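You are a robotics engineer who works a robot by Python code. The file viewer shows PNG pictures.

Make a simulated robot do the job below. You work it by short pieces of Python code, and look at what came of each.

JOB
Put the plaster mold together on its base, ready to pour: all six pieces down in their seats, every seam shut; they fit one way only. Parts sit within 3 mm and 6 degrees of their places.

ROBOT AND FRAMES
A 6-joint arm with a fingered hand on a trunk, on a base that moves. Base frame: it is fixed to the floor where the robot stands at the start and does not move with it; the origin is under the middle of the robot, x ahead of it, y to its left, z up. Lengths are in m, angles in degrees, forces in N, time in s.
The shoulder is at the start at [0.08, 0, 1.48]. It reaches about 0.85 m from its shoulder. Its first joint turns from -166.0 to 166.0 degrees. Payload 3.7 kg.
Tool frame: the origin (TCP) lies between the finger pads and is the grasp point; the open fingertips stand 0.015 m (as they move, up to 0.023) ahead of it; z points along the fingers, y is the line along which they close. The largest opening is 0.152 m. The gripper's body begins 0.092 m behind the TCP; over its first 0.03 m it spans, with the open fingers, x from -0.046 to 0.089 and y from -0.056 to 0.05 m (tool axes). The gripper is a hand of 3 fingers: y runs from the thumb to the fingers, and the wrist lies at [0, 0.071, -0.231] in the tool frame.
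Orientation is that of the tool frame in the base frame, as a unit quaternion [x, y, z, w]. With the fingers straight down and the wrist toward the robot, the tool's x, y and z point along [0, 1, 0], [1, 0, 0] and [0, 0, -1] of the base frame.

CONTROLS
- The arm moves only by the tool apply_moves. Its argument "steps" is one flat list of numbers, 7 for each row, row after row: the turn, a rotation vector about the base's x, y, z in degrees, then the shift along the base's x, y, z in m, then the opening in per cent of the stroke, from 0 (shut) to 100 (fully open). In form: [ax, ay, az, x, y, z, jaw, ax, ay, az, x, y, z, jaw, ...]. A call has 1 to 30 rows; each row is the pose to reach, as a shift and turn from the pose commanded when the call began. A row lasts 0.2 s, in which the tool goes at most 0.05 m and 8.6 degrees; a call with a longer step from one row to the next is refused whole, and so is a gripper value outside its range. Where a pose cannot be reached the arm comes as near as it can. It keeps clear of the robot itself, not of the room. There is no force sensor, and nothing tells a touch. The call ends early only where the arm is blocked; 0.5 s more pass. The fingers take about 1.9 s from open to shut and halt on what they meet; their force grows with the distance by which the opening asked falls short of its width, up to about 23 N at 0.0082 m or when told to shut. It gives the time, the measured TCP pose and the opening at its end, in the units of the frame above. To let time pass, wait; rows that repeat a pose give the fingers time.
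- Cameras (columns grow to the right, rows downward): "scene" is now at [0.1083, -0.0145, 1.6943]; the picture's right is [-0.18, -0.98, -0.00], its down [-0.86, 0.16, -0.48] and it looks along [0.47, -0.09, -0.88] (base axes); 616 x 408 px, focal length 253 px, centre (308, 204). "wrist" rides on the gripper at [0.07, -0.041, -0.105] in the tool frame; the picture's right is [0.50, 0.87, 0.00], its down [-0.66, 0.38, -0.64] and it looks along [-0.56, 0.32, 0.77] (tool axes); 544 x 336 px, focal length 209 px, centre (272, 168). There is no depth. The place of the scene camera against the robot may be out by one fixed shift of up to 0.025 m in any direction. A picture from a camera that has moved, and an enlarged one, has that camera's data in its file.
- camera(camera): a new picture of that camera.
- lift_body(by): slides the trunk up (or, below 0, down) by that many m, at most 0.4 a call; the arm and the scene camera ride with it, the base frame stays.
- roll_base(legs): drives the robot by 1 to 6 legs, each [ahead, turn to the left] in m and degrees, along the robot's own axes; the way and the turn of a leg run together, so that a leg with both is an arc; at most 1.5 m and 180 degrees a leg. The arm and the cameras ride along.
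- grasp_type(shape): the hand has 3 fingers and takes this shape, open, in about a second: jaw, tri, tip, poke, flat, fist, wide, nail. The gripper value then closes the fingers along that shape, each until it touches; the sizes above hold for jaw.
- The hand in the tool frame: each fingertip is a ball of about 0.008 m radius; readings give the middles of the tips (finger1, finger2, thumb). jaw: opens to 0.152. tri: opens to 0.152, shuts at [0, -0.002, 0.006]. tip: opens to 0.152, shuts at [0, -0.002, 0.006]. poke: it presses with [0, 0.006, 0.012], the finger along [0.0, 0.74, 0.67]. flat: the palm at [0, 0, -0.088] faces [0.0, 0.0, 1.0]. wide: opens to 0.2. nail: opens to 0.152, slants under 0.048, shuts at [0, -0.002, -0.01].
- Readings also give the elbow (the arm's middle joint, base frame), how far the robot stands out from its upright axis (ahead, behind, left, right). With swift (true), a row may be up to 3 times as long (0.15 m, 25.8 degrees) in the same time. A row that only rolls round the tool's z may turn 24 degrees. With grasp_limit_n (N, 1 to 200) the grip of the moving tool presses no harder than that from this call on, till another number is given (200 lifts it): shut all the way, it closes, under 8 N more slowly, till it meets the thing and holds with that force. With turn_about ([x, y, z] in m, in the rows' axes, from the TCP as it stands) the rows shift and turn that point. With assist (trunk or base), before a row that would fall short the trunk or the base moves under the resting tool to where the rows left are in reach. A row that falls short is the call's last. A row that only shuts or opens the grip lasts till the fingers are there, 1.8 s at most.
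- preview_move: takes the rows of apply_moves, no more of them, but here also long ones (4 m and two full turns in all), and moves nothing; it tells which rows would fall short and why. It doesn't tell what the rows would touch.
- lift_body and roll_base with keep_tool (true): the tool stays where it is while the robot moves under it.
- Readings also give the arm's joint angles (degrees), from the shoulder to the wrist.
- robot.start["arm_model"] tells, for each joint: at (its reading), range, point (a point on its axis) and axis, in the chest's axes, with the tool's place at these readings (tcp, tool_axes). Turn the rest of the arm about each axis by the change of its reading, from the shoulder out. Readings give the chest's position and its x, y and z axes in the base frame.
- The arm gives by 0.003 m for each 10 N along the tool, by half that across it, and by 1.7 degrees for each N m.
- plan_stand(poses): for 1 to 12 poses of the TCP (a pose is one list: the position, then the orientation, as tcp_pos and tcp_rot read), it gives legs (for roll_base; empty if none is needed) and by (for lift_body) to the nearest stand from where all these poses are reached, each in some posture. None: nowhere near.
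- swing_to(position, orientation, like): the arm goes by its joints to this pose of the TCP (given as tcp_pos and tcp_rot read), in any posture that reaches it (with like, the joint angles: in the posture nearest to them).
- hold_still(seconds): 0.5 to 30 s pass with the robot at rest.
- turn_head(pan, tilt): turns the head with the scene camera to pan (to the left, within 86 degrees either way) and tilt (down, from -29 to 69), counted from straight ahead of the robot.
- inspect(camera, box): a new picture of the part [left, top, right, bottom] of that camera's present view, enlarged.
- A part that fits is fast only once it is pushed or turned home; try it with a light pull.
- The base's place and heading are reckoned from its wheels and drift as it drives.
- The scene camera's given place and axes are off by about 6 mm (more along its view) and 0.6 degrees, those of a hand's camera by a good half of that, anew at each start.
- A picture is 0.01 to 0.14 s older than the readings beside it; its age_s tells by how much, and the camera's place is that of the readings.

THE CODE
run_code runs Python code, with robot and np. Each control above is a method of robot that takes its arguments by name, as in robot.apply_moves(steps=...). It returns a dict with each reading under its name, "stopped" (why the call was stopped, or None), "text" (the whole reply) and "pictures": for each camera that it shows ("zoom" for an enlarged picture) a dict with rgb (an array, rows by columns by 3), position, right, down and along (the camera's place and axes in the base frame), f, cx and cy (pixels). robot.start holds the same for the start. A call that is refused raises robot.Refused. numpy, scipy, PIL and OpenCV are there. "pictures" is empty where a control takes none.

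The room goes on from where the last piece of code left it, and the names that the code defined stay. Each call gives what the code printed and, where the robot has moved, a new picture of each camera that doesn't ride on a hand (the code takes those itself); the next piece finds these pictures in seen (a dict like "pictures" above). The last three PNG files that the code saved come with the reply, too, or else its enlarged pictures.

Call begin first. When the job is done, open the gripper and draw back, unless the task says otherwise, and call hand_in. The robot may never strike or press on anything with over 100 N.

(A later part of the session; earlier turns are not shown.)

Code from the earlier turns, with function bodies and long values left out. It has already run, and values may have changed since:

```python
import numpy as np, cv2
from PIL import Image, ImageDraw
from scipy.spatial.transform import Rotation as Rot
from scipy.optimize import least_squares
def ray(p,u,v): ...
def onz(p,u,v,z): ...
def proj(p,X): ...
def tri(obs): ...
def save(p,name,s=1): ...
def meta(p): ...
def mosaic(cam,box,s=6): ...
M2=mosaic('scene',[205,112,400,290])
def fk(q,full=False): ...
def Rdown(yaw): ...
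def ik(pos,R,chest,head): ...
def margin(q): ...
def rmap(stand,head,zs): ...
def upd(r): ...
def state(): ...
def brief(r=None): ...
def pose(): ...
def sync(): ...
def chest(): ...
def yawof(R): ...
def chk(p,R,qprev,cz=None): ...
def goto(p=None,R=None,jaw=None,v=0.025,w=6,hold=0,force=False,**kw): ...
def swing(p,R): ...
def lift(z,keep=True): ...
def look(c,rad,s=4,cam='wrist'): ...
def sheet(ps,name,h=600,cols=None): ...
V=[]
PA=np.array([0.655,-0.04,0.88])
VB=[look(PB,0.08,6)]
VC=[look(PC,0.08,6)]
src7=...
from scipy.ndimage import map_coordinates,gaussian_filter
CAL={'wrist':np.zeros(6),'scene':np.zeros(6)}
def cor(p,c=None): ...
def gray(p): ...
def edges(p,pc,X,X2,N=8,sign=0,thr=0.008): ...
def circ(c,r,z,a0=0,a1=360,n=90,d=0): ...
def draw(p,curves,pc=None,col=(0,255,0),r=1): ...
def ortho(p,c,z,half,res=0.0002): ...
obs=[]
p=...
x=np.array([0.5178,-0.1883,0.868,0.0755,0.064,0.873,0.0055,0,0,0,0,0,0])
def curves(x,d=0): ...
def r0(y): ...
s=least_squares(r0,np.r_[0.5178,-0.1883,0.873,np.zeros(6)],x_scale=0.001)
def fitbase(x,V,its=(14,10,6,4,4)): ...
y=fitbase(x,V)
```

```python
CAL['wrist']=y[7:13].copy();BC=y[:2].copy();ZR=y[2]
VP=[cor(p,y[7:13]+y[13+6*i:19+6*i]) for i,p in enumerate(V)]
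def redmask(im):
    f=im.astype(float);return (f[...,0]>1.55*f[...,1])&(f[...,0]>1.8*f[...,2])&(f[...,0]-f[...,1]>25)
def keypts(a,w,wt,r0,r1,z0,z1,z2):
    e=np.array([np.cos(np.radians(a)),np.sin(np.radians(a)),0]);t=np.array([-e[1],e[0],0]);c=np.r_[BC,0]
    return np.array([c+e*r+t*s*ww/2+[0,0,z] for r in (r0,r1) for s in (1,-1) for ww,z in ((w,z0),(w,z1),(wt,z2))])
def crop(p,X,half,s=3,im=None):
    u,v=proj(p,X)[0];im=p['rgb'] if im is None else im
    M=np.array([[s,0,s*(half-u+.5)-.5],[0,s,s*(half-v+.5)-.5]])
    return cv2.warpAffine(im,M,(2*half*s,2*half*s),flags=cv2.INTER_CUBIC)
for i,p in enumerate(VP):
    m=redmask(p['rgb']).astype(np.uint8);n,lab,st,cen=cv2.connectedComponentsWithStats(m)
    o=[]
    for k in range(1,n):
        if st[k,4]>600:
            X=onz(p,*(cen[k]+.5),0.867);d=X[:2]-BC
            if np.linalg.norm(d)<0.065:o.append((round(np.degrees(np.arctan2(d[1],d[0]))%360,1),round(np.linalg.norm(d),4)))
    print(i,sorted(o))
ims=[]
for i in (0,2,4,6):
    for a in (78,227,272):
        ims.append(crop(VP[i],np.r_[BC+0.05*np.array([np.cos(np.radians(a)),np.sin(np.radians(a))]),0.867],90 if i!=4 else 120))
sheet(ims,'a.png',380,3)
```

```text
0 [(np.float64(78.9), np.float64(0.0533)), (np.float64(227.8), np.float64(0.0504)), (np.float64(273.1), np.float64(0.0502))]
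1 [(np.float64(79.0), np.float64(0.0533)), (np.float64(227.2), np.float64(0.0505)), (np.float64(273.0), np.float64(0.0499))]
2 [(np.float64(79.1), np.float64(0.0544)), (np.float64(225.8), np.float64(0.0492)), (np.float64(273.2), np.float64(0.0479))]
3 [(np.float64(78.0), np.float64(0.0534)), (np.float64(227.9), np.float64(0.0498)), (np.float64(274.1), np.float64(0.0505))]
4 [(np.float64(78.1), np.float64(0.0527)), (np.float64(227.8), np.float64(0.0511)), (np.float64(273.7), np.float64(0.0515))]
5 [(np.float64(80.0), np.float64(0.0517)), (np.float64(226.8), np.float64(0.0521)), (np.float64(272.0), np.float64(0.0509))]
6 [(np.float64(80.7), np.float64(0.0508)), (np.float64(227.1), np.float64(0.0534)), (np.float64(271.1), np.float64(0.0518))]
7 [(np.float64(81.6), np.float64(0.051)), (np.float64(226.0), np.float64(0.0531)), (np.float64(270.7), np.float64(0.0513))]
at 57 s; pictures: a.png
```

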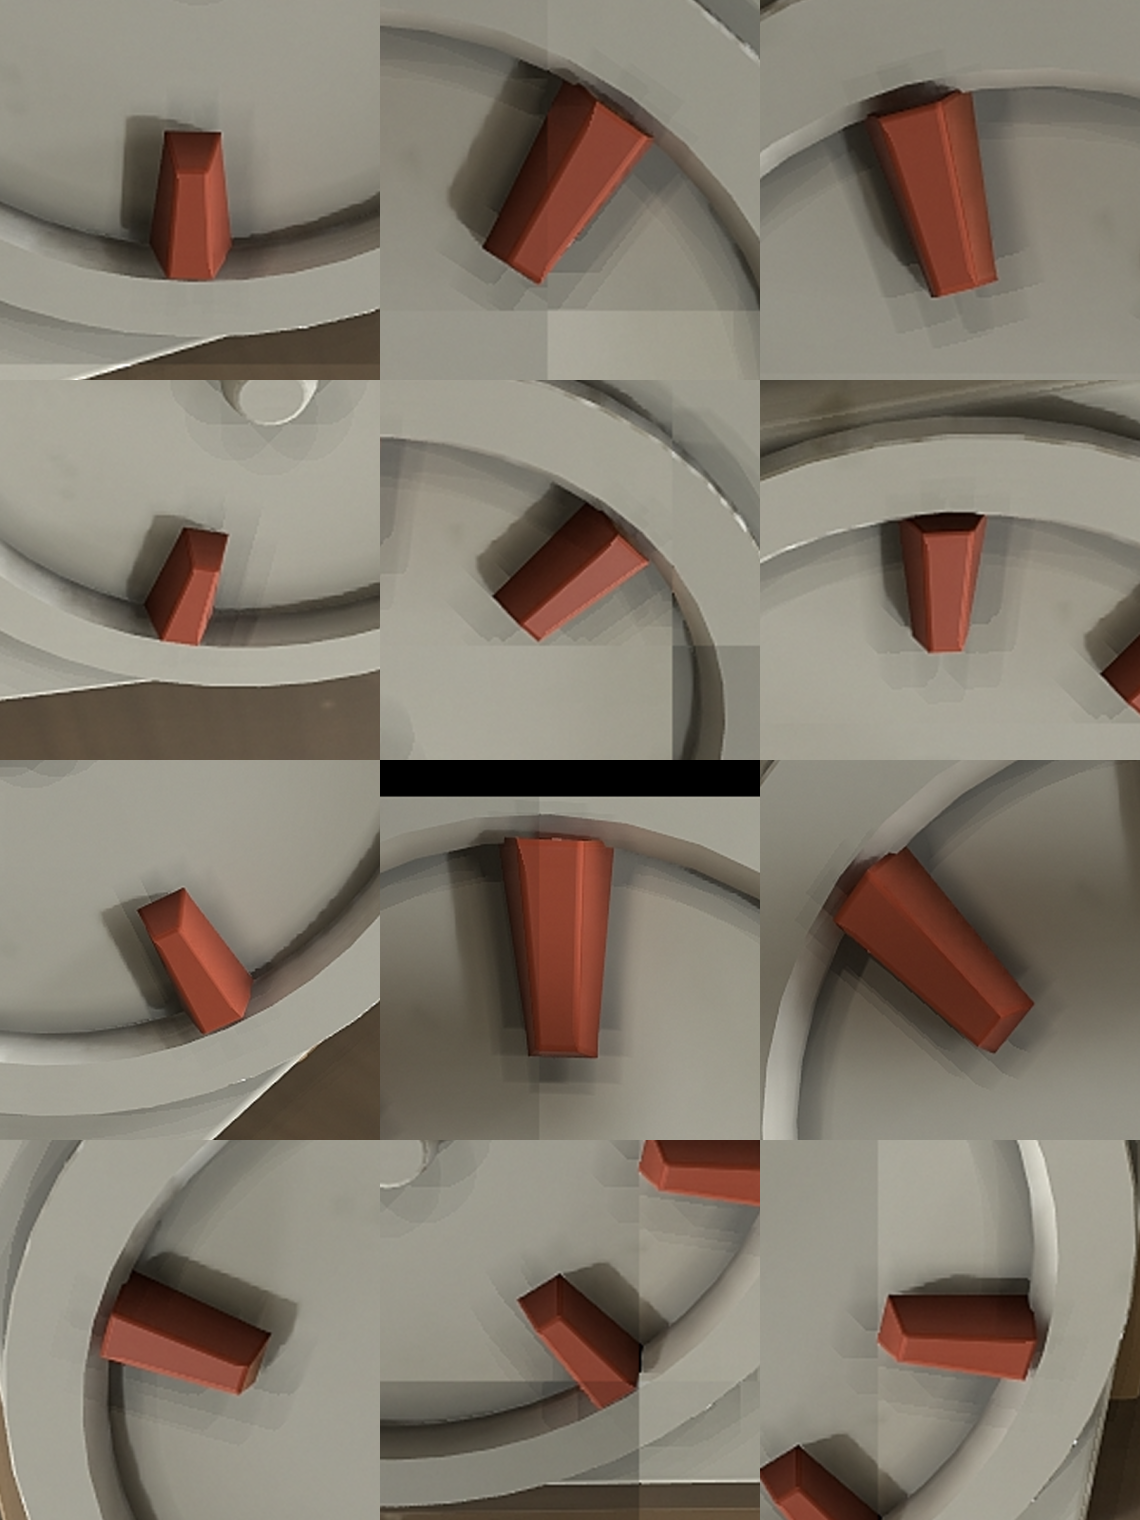

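```python
def uncrop(i,a,u,v):
    half=90 if i!=4 else 120;k=380/(2*half)
    c=proj(VP[i],np.r_[BC+0.05*np.array([np.cos(np.radians(a)),np.sin(np.radians(a))]),0.867])[0]
    return (VP[i],c[0]-half+(u%380)/k,c[1]-half+(v%380)/k)
def pol(X,c=None):
    d=X[:2]-(BC if c is None else c);return 'r %.4f a %.1f z %.4f'%(np.linalg.norm(d),np.degrees(np.arctan2(d[1],d[0]))%360,X[2])
for nm,o in dict(botL=[(0,165,131),(2,183,527),(4,138,909),(6,271,1334)],botR=[(0,221,132),(2,228,534),(4,185,888)],topL=[(0,177,174),(2,188,567),(4,152,940),(6,246,1363)],topR=[(0,207,174),(2,212,571),(4,179,926),(6,239,1393)]).items():
    X,e=tri([uncrop(i,78,u,v) for i,u,v in o]);print(nm,pol(X),e)
goto([0.66,-0.05,1.0],240);brief()
VA=[look(PA,0.08,6)]
goto([0.56,-0.02,0.97],240);brief()
PK=np.array([0.515,0.045,0.85]);PP=np.array([0.395,0.065,0.85])
VK=[look(PK,0.075,6)];VG=[look(PP,0.045,6)]
sheet([VA[0],VK[0],VG[0]],'a.png',550,3)
```

```text
botL r 0.0394 a 72.2 z 0.8675 [[0.0, -0.1], [0.5, -0.1], [-0.6, 0.5], [-0.2, -0.2]]
botR r 0.0398 a 84.4 z 0.8670 [[-0.1, 0.3], [0.2, -0.3], [-0.2, 0.1]]
topL r 0.0416 a 74.6 z 0.8750 [[-1.4, -0.9], [1.5, 0.0], [0.3, 1.2], [-0.3, -0.3]]
topR r 0.0413 a 80.9 z 0.8753 [[-0.9, -0.9], [2.3, -0.1], [-0.8, 2.0], [-0.4, -0.8]]
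t 58.4 pos [0.6601, -0.0512, 1.0005] yaw -120.1 z [-0.001 -0.004 -1.   ] gap 0.152 q [-6.1, 35.3, 0.0, 64.7, 28.0, -71.4, 133.8] stop None
t 60.0 pos [0.5585, -0.0199, 0.9719] yaw -120.1 z [-0.001 -0.004 -1.   ] gap 0.152 q [-14.1, 19.0, 0.0, 86.1, 23.2, -72.6, 143.4] stop None
at 60 s; pictures: scene, a.png
```

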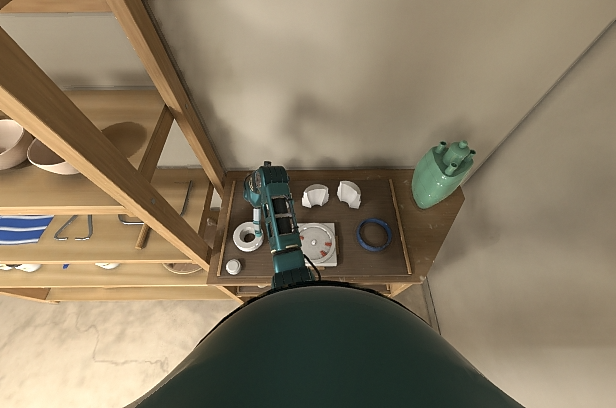

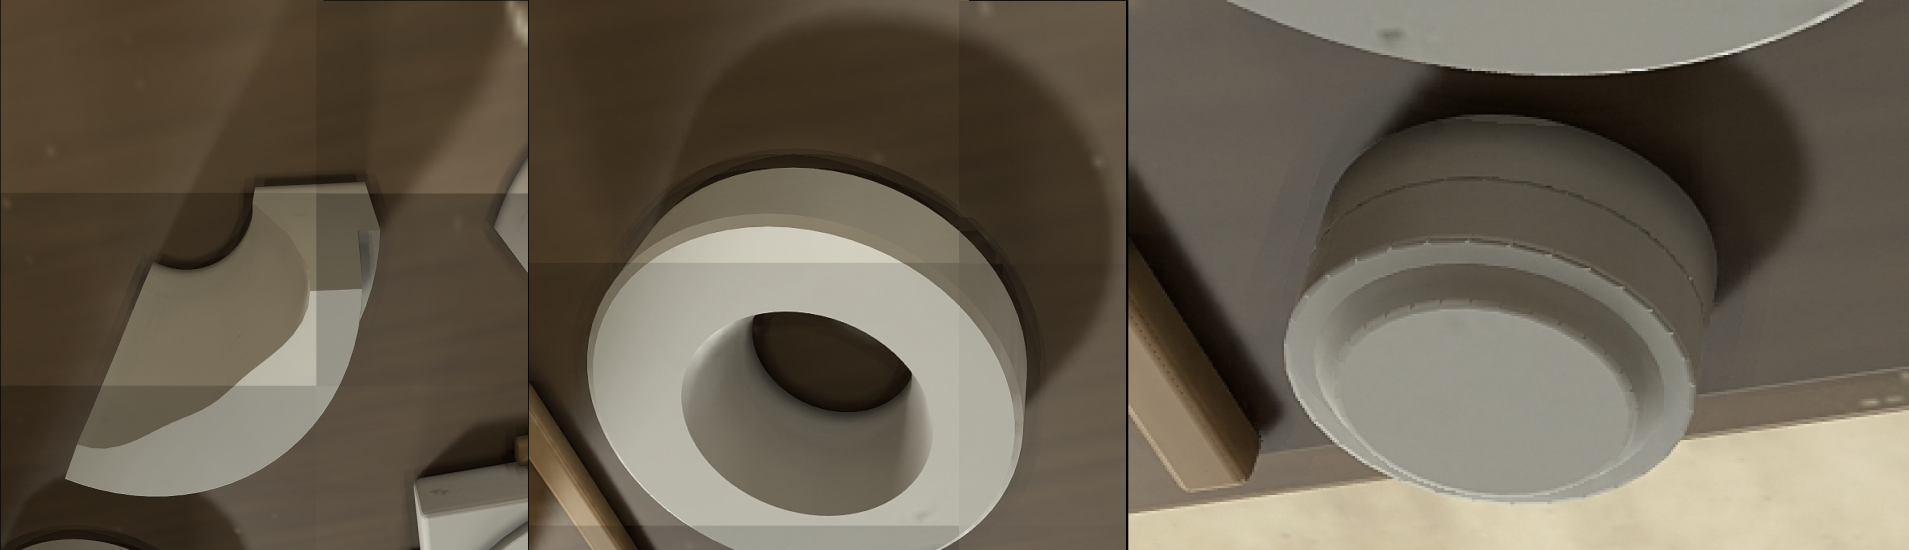

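```python
goto([0.47,0.0,0.96],240);brief()
VK.append(look(PK,0.075,6));VG.append(look(PP,0.045,6))
goto([0.46,-0.02,0.93],205);brief()
VK.append(look(PK,0.075,6));VG.append(look(PP,0.045,6))
goto([0.5,-0.04,1.0],205);goto([0.6,-0.09,1.0],205);brief()
VK.append(look(PK,0.075,6));VG.append(look(PP,0.045,6));VA.append(look(PA,0.08,6))
sheet(VK[1:]+VG[1:]+VA[1:],'a.png',450,3)
```

```text
t 61.3 pos [0.4691, -0.0007, 0.9592] yaw -120.1 z [-0.001 -0.004 -1.   ] gap 0.152 q [-23.4, 7.1, 0.0, 100.8, 17.6, -72.0, 153.2] stop None
Traceback (most recent call last):
  File "code26", line 4, in <module>
    goto([0.46,-0.02,0.93],205);brief()
    ~~~~^^^^^^^^^^^^^^^^^^^^^^^
Exception: path bad at 2/6: [ 0.465 -0.01   0.945] yaw 222 [-25.8689   3.9268   0.     101.3963   4.8883 -65.6159 172.6348]
at 61 s; pictures: scene, 213_zoom.png, 215_zoom.png, 216_zoom.png
```

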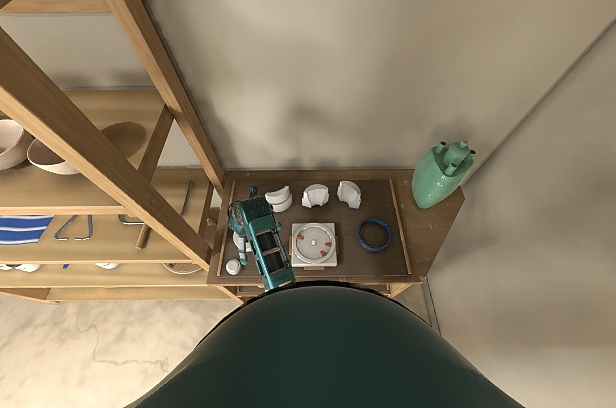

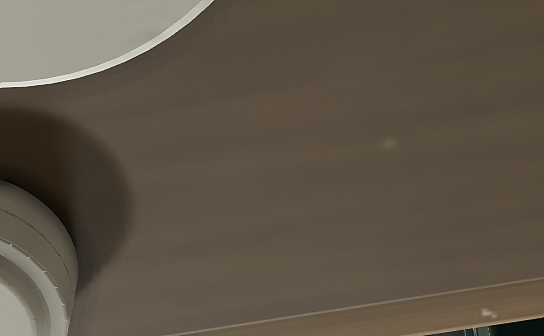

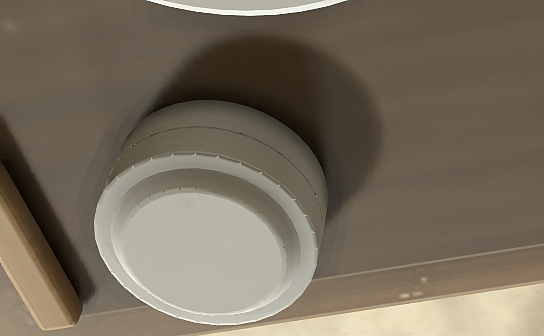

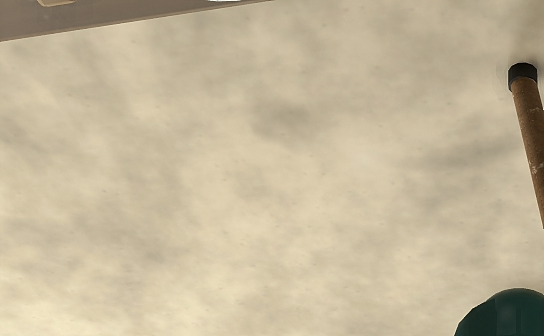

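```python
goto([0.47,0.02,0.95],280);brief()
VK.append(look(PK,0.075,6));VG.append(look(PP,0.045,6))
goto([0.5,-0.02,1.0],280);goto([0.58,-0.02,1.0],280);brief()
VK.append(look(PK,0.075,6));VG.append(look(PP,0.045,6));VA.append(look(PA,0.08,6))
goto([0.6,-0.1,1.0],222);brief()
VK.append(look(PK,0.075,6));VG.append(look(PP,0.045,6));VA.append(look(PA,0.08,6))
sheet(VK[1:]+VG[1:]+VA[1:],'a.png',400,4)
```

```text
t 63.1 pos [0.4706, 0.0199, 0.951] yaw -79.8 z [ 0.006  0.001 -1.   ] gap 0.152 q [-20.9, 14.5, 0.0, 88.5, 37.0, -87.3, 113.7] stop None
t 65.5 pos [0.5793, -0.0199, 1.0001] yaw -79.9 z [ 0.  0. -1.] gap 0.152 q [-9.7, 30.5, 0.0, 73.3, 39.5, -94.7, 105.9] stop None
t 67.9 pos [0.6011, -0.1004, 1.0011] yaw -138.0 z [-0.001  0.003 -1.   ] gap 0.152 q [-4.0, 20.0, 0.0, 91.0, 18.5, -75.2, 152.8] stop None
at 68 s; pictures: scene
```

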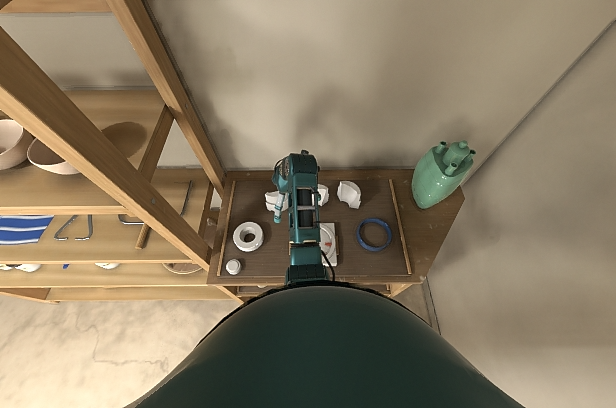

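View /workdir/runs/start0/a.png

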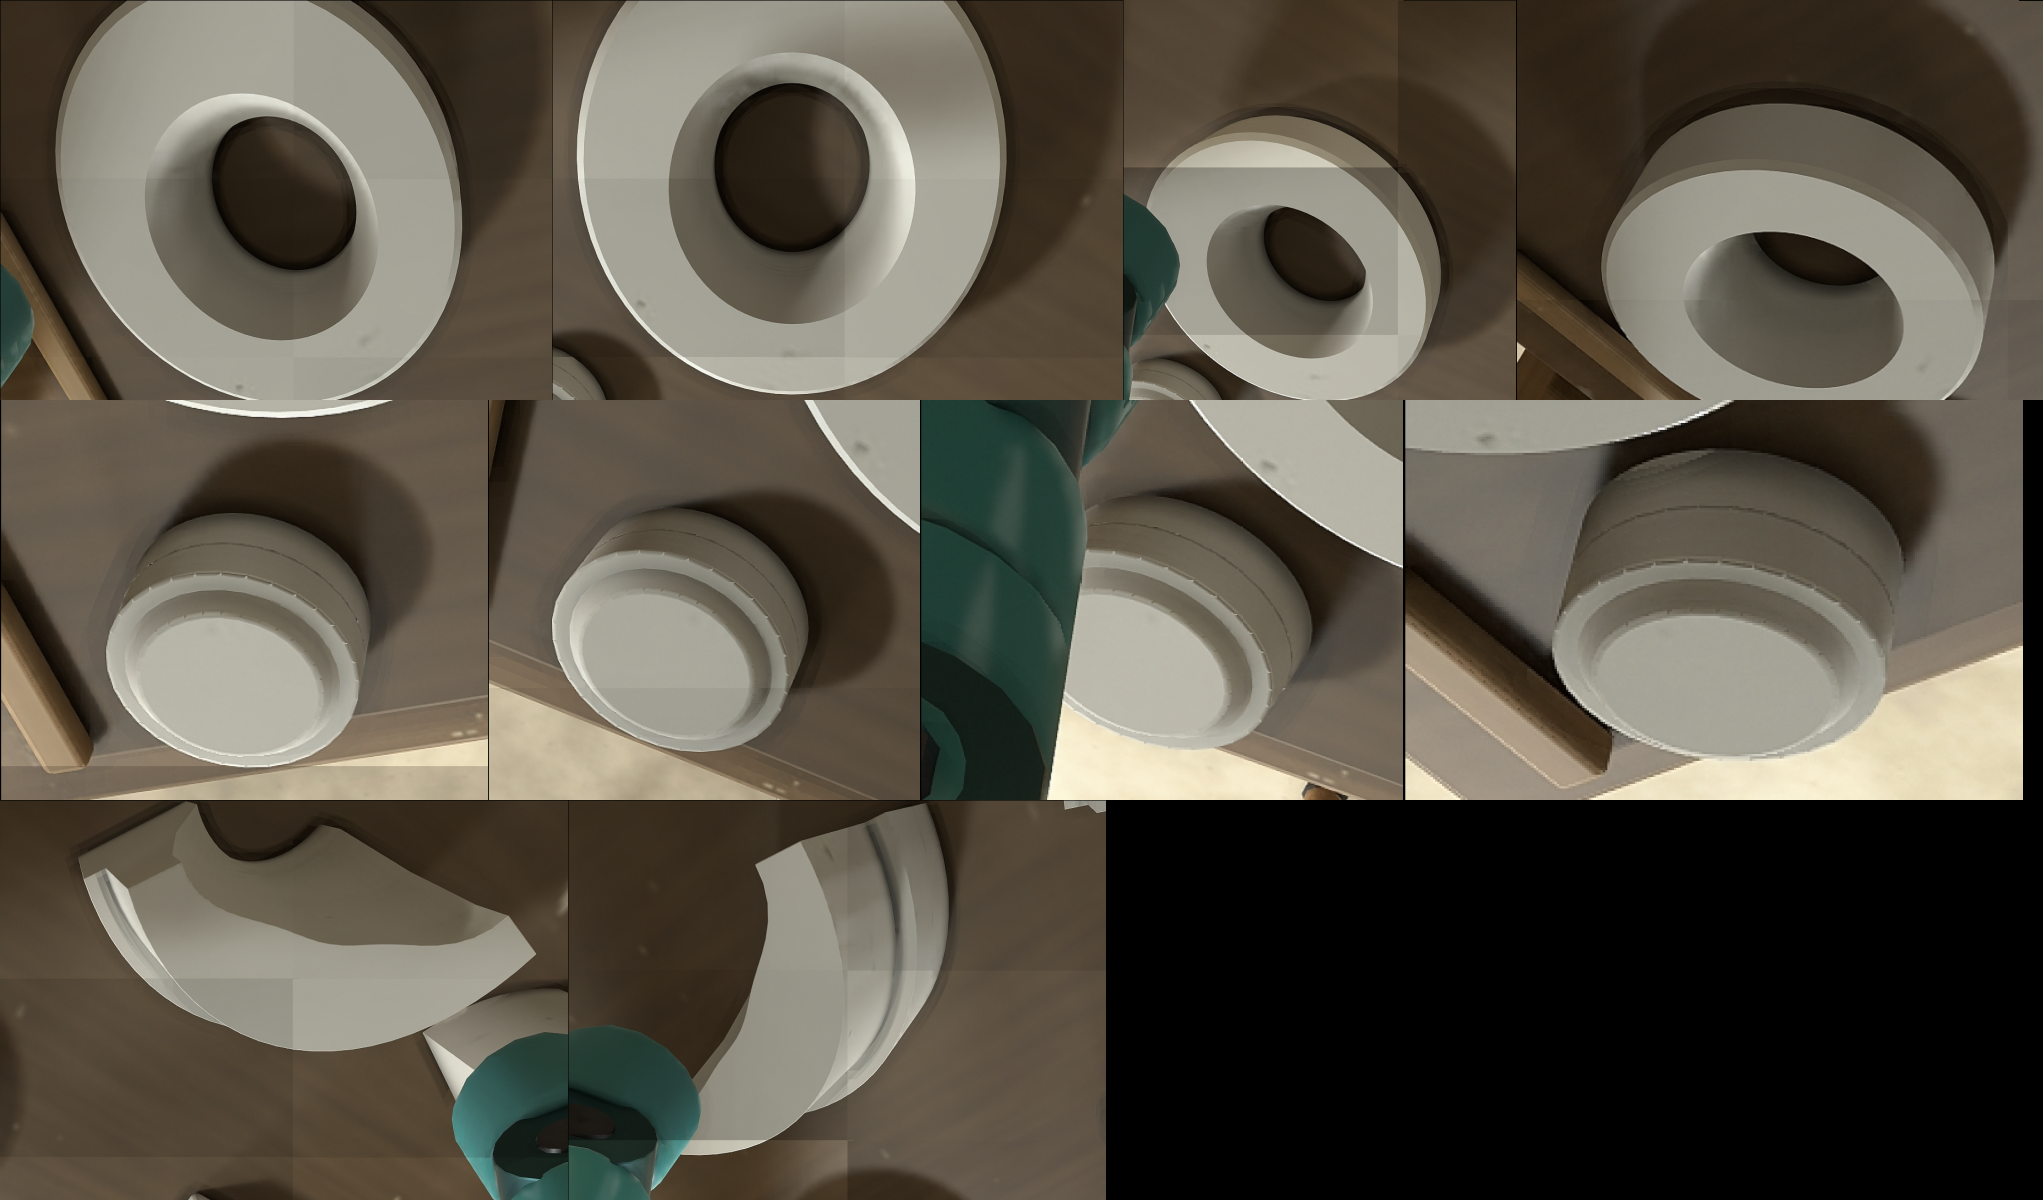

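```python
src8='''
def fit(x0,cf,Vs,its=(16,10,6,4),prior=None,pv=(.0004,.0015),verbose=True,mask=None):
    # cf(x,d,campos)-> list of curves ; d shifts the samples along the curve
    n=len(x0);nv=len(Vs);y=np.r_[x0,np.zeros(6*nv)]
    cam=lambda y,i: cor(Vs[i],CAL[Vs[i].get('cam','wrist')]+y[n+6*i:n+6+6*i])
    for N in its:
        D=[];cps=[]
        for i,p in enumerate(Vs):
            pc=cam(y,i);cp=(pc['position'].copy(),y[:n].copy());cps.append(cp)
            d=[edges(p,pc,X,X2,N) for X,X2 in zip(cf(y[:n],0,cp),cf(y[:n],0.5,cp))]
            fm=fingermask(p)
            for E,Nn,ok in d:
                u=np.clip(E[:,0].astype(int),0,fm.shape[1]-1);v=np.clip(E[:,1].astype(int),0,fm.shape[0]-1);ok&=~fm[v,u]
            D.append(d)
        def raw(y,i):
            pc=cam(y,i);return [((proj(pc,X)-E)*Nn).sum(1)[ok] for X,(E,Nn,ok) in zip(cf(y[:n],0,cps[i]),D[i])]
        sc=max(1.0,N/5)
        def res(y):
            out=[]
            for i in range(nv):
                r=np.concatenate(raw(y,i));out.append(np.sign(r)*np.sqrt(np.log1p((r/sc)**2))*0.5)
                out.append(y[n+6*i:n+6+6*i]/np.repeat(pv,3))
            out.append((y[:n]-x0)/(np.full(n,0.02) if prior is None else np.array(prior)))
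            return np.concatenate(out)
        s=least_squares(res,y,x_scale='jac',max_nfev=20);y=s.x
    if verbose:
        print('fit',y[:n])
        for i in range(nv):
            rr=raw(y,i);print('  view',i,'n',[len(r) for r in rr],'mad',[round(float(np.median(np.abs(r))),1) if len(r) else None for r in rr],'dp mm',np.round(y[n+6*i:n+6+6*i]*1000,1))
    ims=[draw(p,cf(y[:n],0,cps[i]),cam(y,i),r=max(1,p['rgb'].shape[0]/450)) for i,p in enumerate(Vs)]
    return y[:n],ims
def fingermask(p):
    if 'fm' not in p:
        f=p['rgb'].astype(float);m=((f[...,1]>1.3*f[...,0]+2)&(f[...,1]>0.9*f[...,2])).astype(np.uint8)
        m=cv2.morphologyEx(m,cv2.MORPH_OPEN,np.ones((5,5),np.uint8))
        p['fm']=cv2.dilate(m,np.ones((17,17),np.uint8))>0
    return p['fm']
def az(cp,c): return np.degrees(np.arctan2(cp[1]-c[1],cp[0]-c[0]))
def sheet(ps,name,h=600,cols=None):
    ims=[p['rgb'] if isinstance(p,dict) else p for p in ps]
    ims=[cv2.resize(i,(int(i.shape[1]*h/i.shape[0]),h),interpolation=cv2.INTER_AREA) for i in ims]
    cols=cols or len(ims)
    rows=[np.hstack(ims[i:i+cols]) for i in range(0,len(ims),cols)]
    w=max(r.shape[1] for r in rows)
    im=Image.fromarray(np.vstack([np.pad(r,((0,0),(0,w-r.shape[1]),(0,0))) for r in rows]))
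    im.thumbnail((1900,1900),Image.LANCZOS);im.save(name)
def sp(p,u,v,h):
    k=p['rgb'].shape[0]/h;return (cor(p),u*k,v*k)
'''
exec(src8)
X,e=tri([sp(VG[0],1483-1127,402,550),sp(VG[1],229,687-400,400),sp(VG[2],666-489,664-400,400),sp(VG[4],1716-1404,683-400,400)]);print(X,e)
for uv in ((138,672),(321,700)): print(pol(onz(*sp(VG[1],uv[0],uv[1]-400,400),X[2]),X[:2]))
for uv in ((106,655),(358,695),(230,574)): print(pol(onz(*sp(VG[1],uv[0],uv[1]-400,400),X[2]-0.005),X[:2]))
XG=X
X,e=tri([sp(VK[0],807-529,413,550),sp(VK[1],262,216,400),sp(VK[2],792-553,190,400),sp(VK[4],1794-1517,310,400)]);print(X,e)
XK=X
for uv in ((669,190),(915,190),(583,160),(577,160),(1000,160),(1006,160)): print(pol(onz(*sp(VK[2],uv[0]-553,uv[1],400),X[2]),X[:2]))
```

```text
[0.3878 0.0667 0.8613] [[3.6, -0.3], [-3.2, -3.5], [-2.3, 1.8], [-0.2, 0.9]]
r 0.0159 a 79.9 z 0.8613
r 0.0178 a 256.3 z 0.8613
r 0.0229 a 82.7 z 0.8563
r 0.0244 a 252.9 z 0.8563
r 0.0214 a 350.6 z 0.8563
[0.5027 0.0467 0.8722] [[3.5, 0.6], [-5.7, 4.1], [2.4, 4.9], [-2.7, -3.0]]
r 0.0301 a 128.9 z 0.8722
r 0.0295 a 311.2 z 0.8722
r 0.0502 a 122.0 z 0.8722
r 0.0516 a 122.2 z 0.8722
r 0.0494 a 318.2 z 0.8722
r 0.0509 a 318.0 z 0.8722
at 68 s; pictures: none, as the robot has not moved
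```

```python
def plugc(x,d,cp):
    a=az(cp[0],cp[1])
    return [circ(x,x[2],x[3],n=40,d=d),circ(x,x[4],x[5],n=50,d=d),circ(x,x[6],x[7],a-55,a+55,n=25,d=d)]
xg,ims=fit(np.array([0.3878,0.0667,0.0165,0.8615,0.0232,0.8565,0.0232,0.8345]),plugc,[VG[0],VG[1],VG[2],VG[4]],its=(12,8,5,4))
def colc(x,d,cp):
    a=az(cp[0],cp[1])
    return [circ(x,x[2],x[3],n=60,d=d),circ(x,x[4],x[3],n=80,d=d),circ(x,x[5],x[6],a+110,a+250,n=30,d=d)]
xk,ims2=fit(np.array([0.5027,0.0467,0.0298,0.8722,0.0497,0.023,0.838]),colc,VK,its=(14,8,5,4))
sheet(ims+ims2,'a.png',450,3)
```

```text
fit [0.3879 0.0662 0.0168 0.8627 0.0232 0.8586 0.0234 0.8389]
  view 0 n [39, 50, 25] mad [1.0, 0.5, 0.1] dp mm [ 0.3  0.1  0.1 -0.5  1.6 -0.4]
  view 1 n [39, 50, 25] mad [1.0, 0.4, 0.1] dp mm [-0.2 -0.3 -0.1  1.  -0.9  0.2]
  view 2 n [36, 50, 25] mad [0.9, 0.5, 0.1] dp mm [-0.2  0.1 -0.  -0.4 -0.9 -0.4]
  view 3 n [38, 50, 25] mad [1.1, 0.4, 0.1] dp mm [ 0.   0.1 -0.  -0.6  0.1 -0. ]
fit [0.5013 0.0453 0.0298 0.8742 0.0497 0.0219 0.8384]
  view 0 n [60, 57, 30] mad [0.1, 0.3, 0.3] dp mm [ 0.5  0.2  0.6  0.1  2.  -0.2]
  view 1 n [58, 49, 30] mad [0.1, 0.2, 0.2] dp mm [ 0.1 -0.4 -0.3  1.9 -0.3  0.1]
  view 2 n [60, 54, 30] mad [0.1, 0.1, 0.1] dp mm [ 0.1  0.  -0.1  0.2  0.  -0. ]
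  view 3 n [59, 58, 30] mad [0.2, 0.2, 0.1] dp mm [-0.6 -0.2 -0.3  1.1 -2.3 -0.1]
  view 4 n [60, 53, 28] mad [0.2, 0.1, 0.1] dp mm [ 0.1 -0.  -0.1  0.1  0.2 -0.1]
at 68 s; pictures: a.png
```

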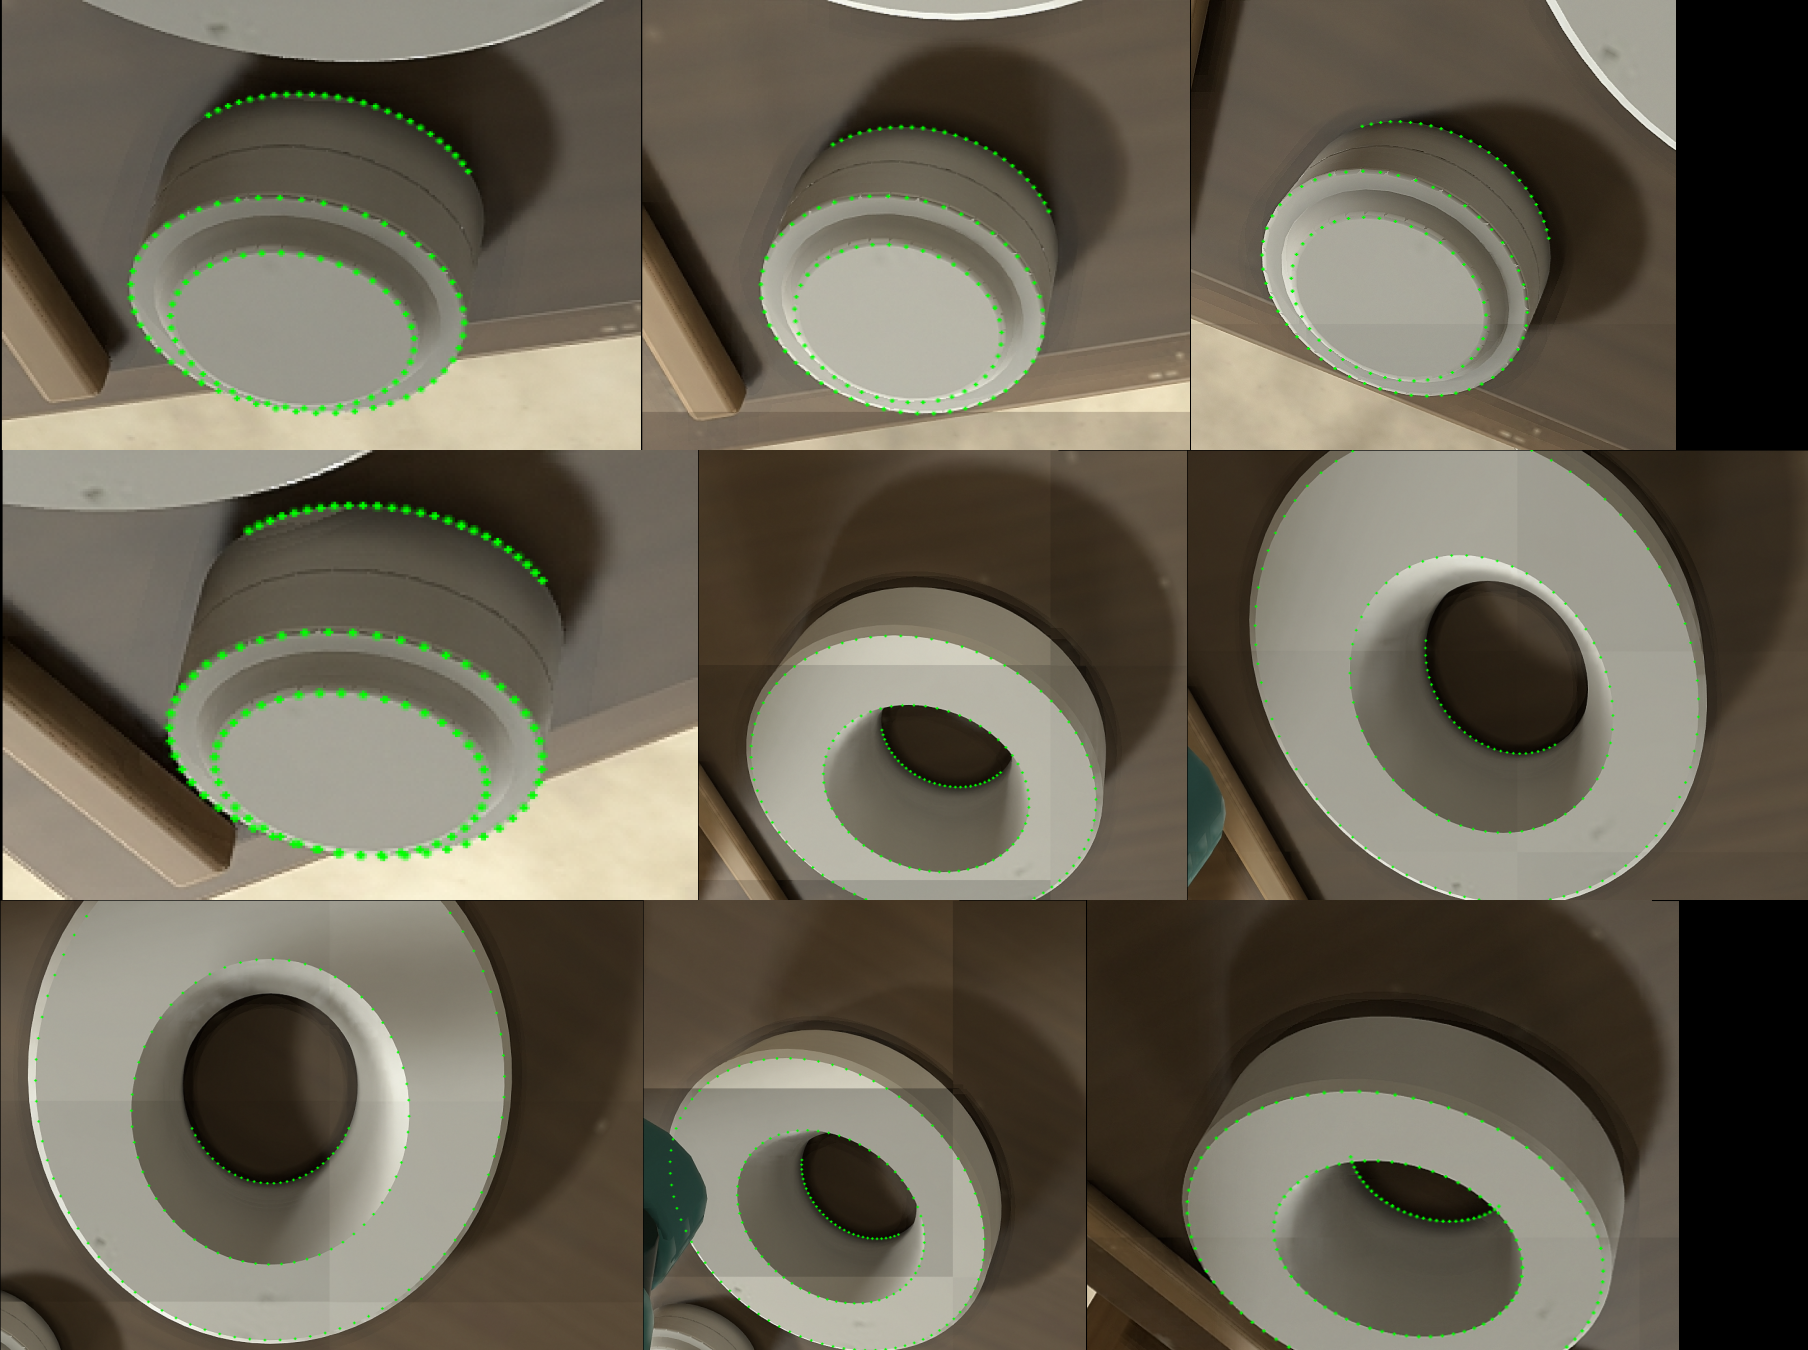

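```python
def colc2(x,d,cp):
    a=az(cp[0],xk)
    return [circ(xk,xk[2],xk[3],n=60,d=d),circ(xk,xk[4],xk[3],n=80,d=d),circ(xk,x[0],x[1],a-50,a+50,n=30,d=d)]
xk2,ims2=fit(np.array([0.052,0.845]),colc2,[VK[0],VK[3],VK[4]],its=(25,14,8,5,4))
B={}
for k,(a,b) in dict(topoutCW=((444,411),(527,1065)),topinCW=((422,453),(487,1100)),topoutCCW=((141,586),(147,1186)),topinCCW=((187,586),(196,1191)),shoutCW=((467,302),(510,946)),shinCW=((455,322),(493,962)),botCW=((471,233),(472,863))).items():
    B[k],e=tri([sp(VB[0],a[0],a[1],600),sp(VB[1],b[0],b[1]-600,600)]);print(k,B[k],e)
def inter(p1,p2,p3,p4):
    t=np.linalg.solve(np.array([p2[:2]-p1[:2],p3[:2]-p4[:2]]).T,p3[:2]-p1[:2]);return p1[:2]+t[0]*(p2[:2]-p1[:2])
cB=inter(B['topoutCW'],B['topinCW'],B['topoutCCW'],B['topinCCW']);print(cB)
for k in B: print(k,pol(B[k],cB))
sheet(ims2,'a.png',450,3)
```

```text
fit [0.0517 0.8473]
  view 0 n [60, 57, 30] mad [0.1, 0.3, 0.1] dp mm [ 0.4  0.2  0.6 -0.2  2.1  0.1]
  view 1 n [59, 57, 30] mad [0.2, 0.2, 0.1] dp mm [-0.6 -0.2 -0.3  1.2 -2.3 -0.1]
  view 2 n [60, 53, 30] mad [0.1, 0.2, 0.1] dp mm [ 0.1 -0.  -0.1  0.1  0.2 -0. ]
topoutCW [ 0.7042 -0.2089  0.9393] [[-0.1, 0.9], [0.3, -0.8]]
topinCW [ 0.6952 -0.202   0.9389] [[-0.1, 0.9], [0.3, -0.9]]
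topoutCCW [ 0.6718 -0.1262  0.9387] [[-0.3, 1.9], [0.6, -1.9]]
topinCCW [ 0.6703 -0.1376  0.9391] [[-0.2, 1.0], [0.3, -0.9]]
shoutCW [ 0.7103 -0.214   0.8945] [[-0.0, 0.8], [0.3, -0.8]]
shinCW [ 0.7064 -0.2103  0.8955] [[0.0, 0.1], [0.1, -0.1]]
botCW [ 0.7114 -0.2142  0.8429] [[0.0, -0.4], [-0.1, 0.4]]
[ 0.6648 -0.1788]
topoutCW r 0.0496 a 322.7 z 0.9393
topinCW r 0.0382 a 322.7 z 0.9389
topoutCCW r 0.0531 a 82.4 z 0.9387
topinCCW r 0.0416 a 82.4 z 0.9391
shoutCW r 0.0575 a 322.2 z 0.8945
shinCW r 0.0522 a 322.9 z 0.8955
botCW r 0.0585 a 322.8 z 0.8429
at 68 s; pictures: a.png
```

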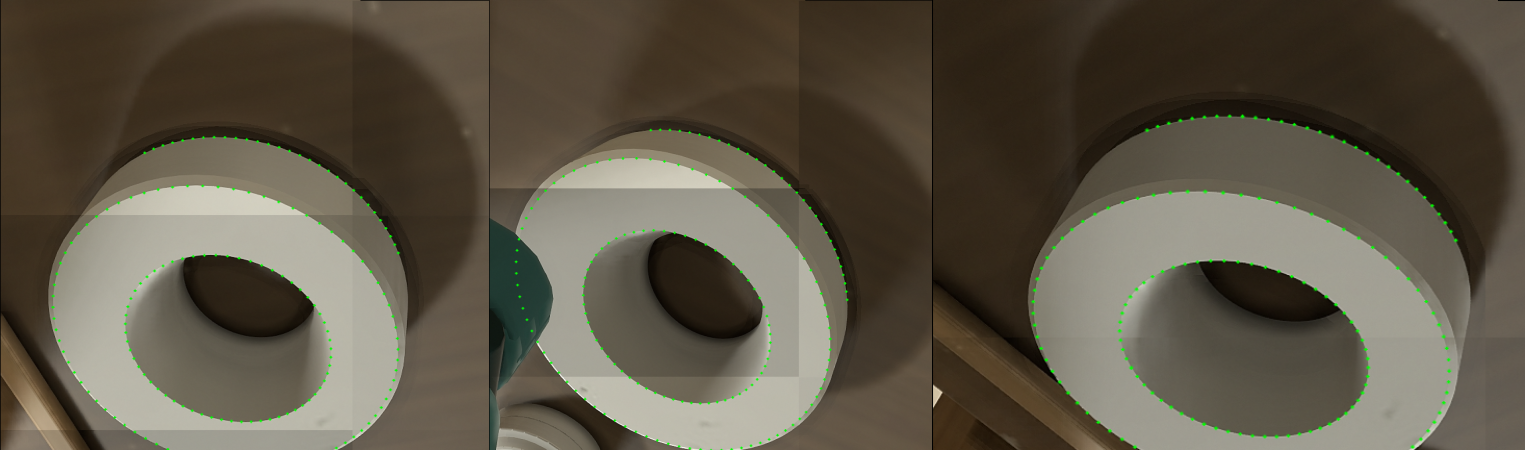

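```python
def radial(c,a,r0,r1,z,n=8,d=0):
    r=np.linspace(r0,r1,n)+d*0.0004;return np.stack([c[0]+r*np.cos(np.radians(a)),c[1]+r*np.sin(np.radians(a)),np.full(n,z)],1)
def wallfull(x,d,cp):
    cx,cy,phi,zt,Rt,h,zb,Rb=x
    cs=[circ(x,Rt,zt,phi-56,phi+56,n=50,d=d),radial(x,phi-h,0.042,0.0495,zt,n=12,d=d),radial(x,phi+h,0.042,0.0495,zt,n=12,d=d)]
    X=circ(x,Rb,zb,phi-58,phi+58,n=40,d=d);X0=circ(cp[1],cp[1][7],cp[1][6],cp[1][2]-58,cp[1][2]+58,n=40)
    nrm=X0[:,:2]-cp[1][:2];nrm/=np.linalg.norm(nrm,axis=1)[:,None]
    vis=((cp[0][:2]-X0[:,:2])*nrm).sum(1)>0.008
    if vis.sum()>1: cs.append(X[vis])
    return cs
xb,ims=fit(np.array([0.6655,-0.177,22,0.939,0.0515,60,0.8385,0.0595]),wallfull,VB,its=(14,10,6,4),prior=[.02,.02,10,.01,.01,5,.0003,.01])
a1=onz(*sp(VC[0],765-600,302,600),0.939);a2=onz(*sp(VC[0],1186-600,476,600),0.939)
def fromchord(ccw,cw,Rt=0.0515):
    m=(ccw+cw)[:2]/2;t=(ccw-cw)[:2];n=np.array([t[1],-t[0]])/np.linalg.norm(t)
    return np.r_[m-n*Rt/2,np.degrees(np.arctan2(n[1],n[0]))]
c0=fromchord(a1,a2);print(c0,np.linalg.norm(a1-a2))
xc,ims2=fit(np.r_[c0,xb[3:]],wallfull,VC[:1],its=(14,10,6,4),prior=[.02,.02,10,.0005,.01,5,.0003,.01])
a1=onz(*sp(VA[0],361,289,550),0.939);a2=onz(*sp(VA[0],66,478,550),0.939)
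c0=fromchord(a1,a2);print(c0,np.linalg.norm(a1-a2))
xa,ims3=fit(np.r_[c0,xb[3:]],wallfull,VA,its=(14,10,6,4),prior=[.02,.02,10,.01,.01,5,.0003,.01])
sheet(ims+ims2+ims3,'a.png',560,3)
```

```text
fit [ 0.6634 -0.177  21.2851  0.9386  0.0516 59.6086  0.8385  0.0592]
  view 0 n [50, 12, 12, 24] mad [0.1, 0.1, 0.2, 0.4] dp mm [-0.   0.2 -0.2 -0.1 -0.1 -0.2]
  view 1 n [49, 12, 12, 37] mad [0.1, 0.1, 0.2, 0.4] dp mm [ 0.  -0.2  0.2  0.  -0.6 -0.4]
[  0.6974  -0.2748 -30.2948] 0.08831061070382822
fit [  0.6969  -0.2748 -30.0792   0.9386   0.0513  59.6381   0.8385   0.059 ]
  view 0 n [50, 12, 12, 19] mad [0.1, 0.1, 0.0, 0.2] dp mm [-0.  0. -0. -0. -0. -0.]
[   0.6857   -0.0137 -147.3445] 0.08746682754399464
fit [   0.6849   -0.0142 -147.4874    0.9383    0.0512   59.6875    0.8385    0.059 ]
  view 0 n [50, 12, 12] mad [0.1, 0.0, 0.3] dp mm [ 0.3  0.3  0.3 -0.8  0.8  0.7]
  view 1 n [50, 12, 12] mad [0.3, 0.1, 0.1] dp mm [-0.2 -0.4 -0.3  1.1  0.1 -0.8]
  view 2 n [49, 0, 12, 19] mad [0.4, None, 0.1, 0.3] dp mm [ 0.1 -0.2 -0.1  1.1  0.1  0.3]
at 68 s; pictures: a.png
```

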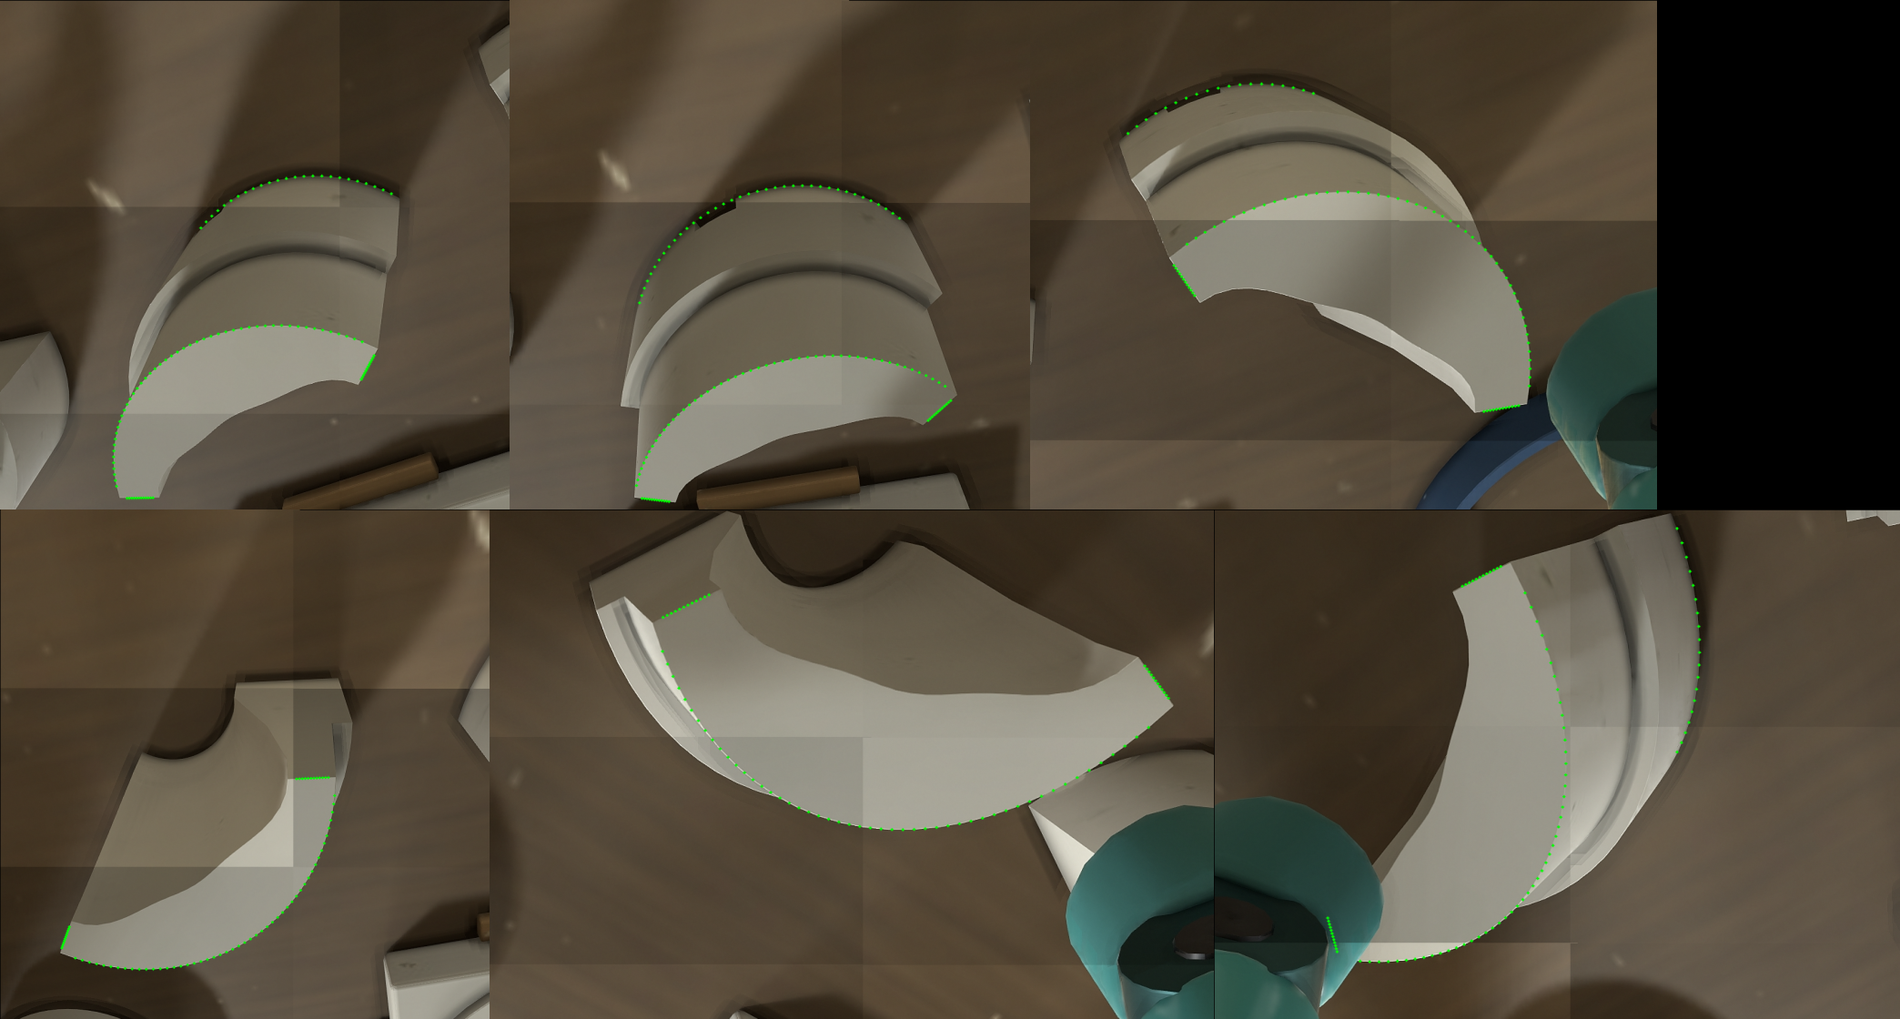

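```python
def rel(X,x):
    d=X[:2]-x[:2];return round(float(np.linalg.norm(d)),4),round(float((np.degrees(np.arctan2(d[1],d[0]))-x[2]+180)%360-180),1)
print('B notch',[rel(onz(*sp(VB[1],u,v-600,600),0.8385),xb) for u,v in((266,832),(218,862))])
print('C notch',[rel(onz(*sp(VC[0],u-600,v,600),0.8385),xc) for u,v in((824,103),(760,127))],[rel(onz(*sp(VC[1],u-613,v-600,600),0.8385),xc) for u,v in((814,792),(760,799))])
print('A inner top',[rel(onz(*sp(VA[0],u,v,550),0.9385),xa) for u,v in((311,291),(305,320),(285,345),(250,372),(222,398),(200,411),(150,432),(110,447),(90,447),(77,444))])
print('A inner bot',[rel(onz(*sp(VA[0],u,v,550),0.8385),xa) for u,v in((255,187),(245,235),(220,261),(190,270),(153,262))])
# A notch from the scene mosaic, relative to its own corners
cA=fromchord(onz(M2,310,238,0.9315),onz(M2,176,343,0.9315));print(cA)
print('A notch',[rel(onz(M2,u,v,0.8325),cA) for u,v in((217,486),(247,485),(277,479))])
print('B inner top',[rel(onz(*sp(VB[0],u,v,600),0.9385),xb) for u,v in((422,453),(400,447),(370,450),(320,470),(280,486),(250,505),(210,540),(193,565),(187,586))])
print('C inner top',[rel(onz(*sp(VC[0],u-600,v,600),0.9385),xc) for u,v in((801,356),(825,343),(855,339),(900,346),(950,359),(990,369),(1040,398),(1090,432),(1120,462),(1125,485))])
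```

```text
B notch [(0.0595, -0.1), (0.0589, 15.6)]
C notch [(0.0591, 29.9), (0.059, 44.9)] [(0.0587, 29.1), (0.0586, 43.8)]
A inner top [(0.0395, 60.7), (0.0384, 51.3), (0.035, 41.2), (0.0301, 24.8), (0.0292, 6.4), (0.029, -6.4), (0.0317, -32.7), (0.0373, -49.1), (0.039, -56.2), (0.0396, -60.8)]
A inner bot [(0.0235, 60.6), (0.0235, 23.9), (0.0238, -5.8), (0.0241, -32.0), (0.0246, -62.0)]
[   0.6858   -0.0279 -148.0078]
A notch [(0.0595, -59.8), (0.0587, -44.8), (0.0588, -29.7)]
B inner top [(0.0404, -59.6), (0.0398, -52.6), (0.0372, -43.4), (0.0316, -24.5), (0.0304, -5.4), (0.0307, 11.6), (0.0344, 36.6), (0.0379, 49.8), (0.0402, 59.2)]
C inner top [(0.0401, 59.3), (0.0395, 52.9), (0.0375, 45.7), (0.0337, 34.0), (0.0305, 18.0), (0.03, 3.4), (0.0303, -18.4), (0.0345, -39.4), (0.039, -52.2), (0.0402, -59.4)]
at 68 s; pictures: none, as the robot has not moved
```

```python
TG={'B':70.6,'C':190.6,'A':310.6};ZT=0.8385;ZF=0.8672
goto([0.52,-0.08,1.0],240)
FW={}
for j in (80,60,45,30,20,10,0):
    r=goto(jaw=j);print(j,r['finger_gap'],r['fingertips'])
    FW[j]=robot.camera(camera='wrist')['pictures']['wrist'];FW[j]['tips']=r['fingertips'];FW[j]['tp']=np.array(r['tcp_pos']);FW[j]['tR']=Rot.from_quat(r['tcp_rot']).as_matrix()
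ims=[draw(p,[p['tp']+np.array(p['tips'])@p['tR'].T],r=2) for j,p in FW.items() if j in(60,30,20,0)]
sheet(ims,'a.png',560,2)
goto(jaw=60)
```

```text
80 0.1164 [[0.0576, 0.0341, 0.0071], [-0.0586, 0.0339, 0.0072], [0.0002, -0.0675, 0.0056]]
60 0.0909 [[0.0458, 0.0267, 0.0059], [-0.046, 0.0273, 0.0061], [0.0005, -0.0539, 0.0067]]
45 0.0684 [[0.0367, 0.021, 0.0058], [-0.0362, 0.0213, 0.0062], [-0.0009, -0.0419, 0.0054]]
30 0.0453 [[0.0245, 0.0153, 0.0051], [-0.0244, 0.0141, 0.0052], [-0.0005, -0.0303, 0.0059]]
20 0.0288 [[0.0155, 0.0095, 0.0047], [-0.0158, 0.0086, 0.0051], [0.0002, -0.0212, 0.0051]]
10 0.0146 [[0.0091, 0.0054, 0.0038], [-0.0086, 0.0052, 0.0043], [-0.0003, -0.012, 0.0054]]
0 0.0001 [[0.0069, 0.0024, 0.0059], [-0.0057, 0.0028, 0.006], [0.0003, -0.0061, 0.0063]]
at 79 s; pictures: scene, a.png
```

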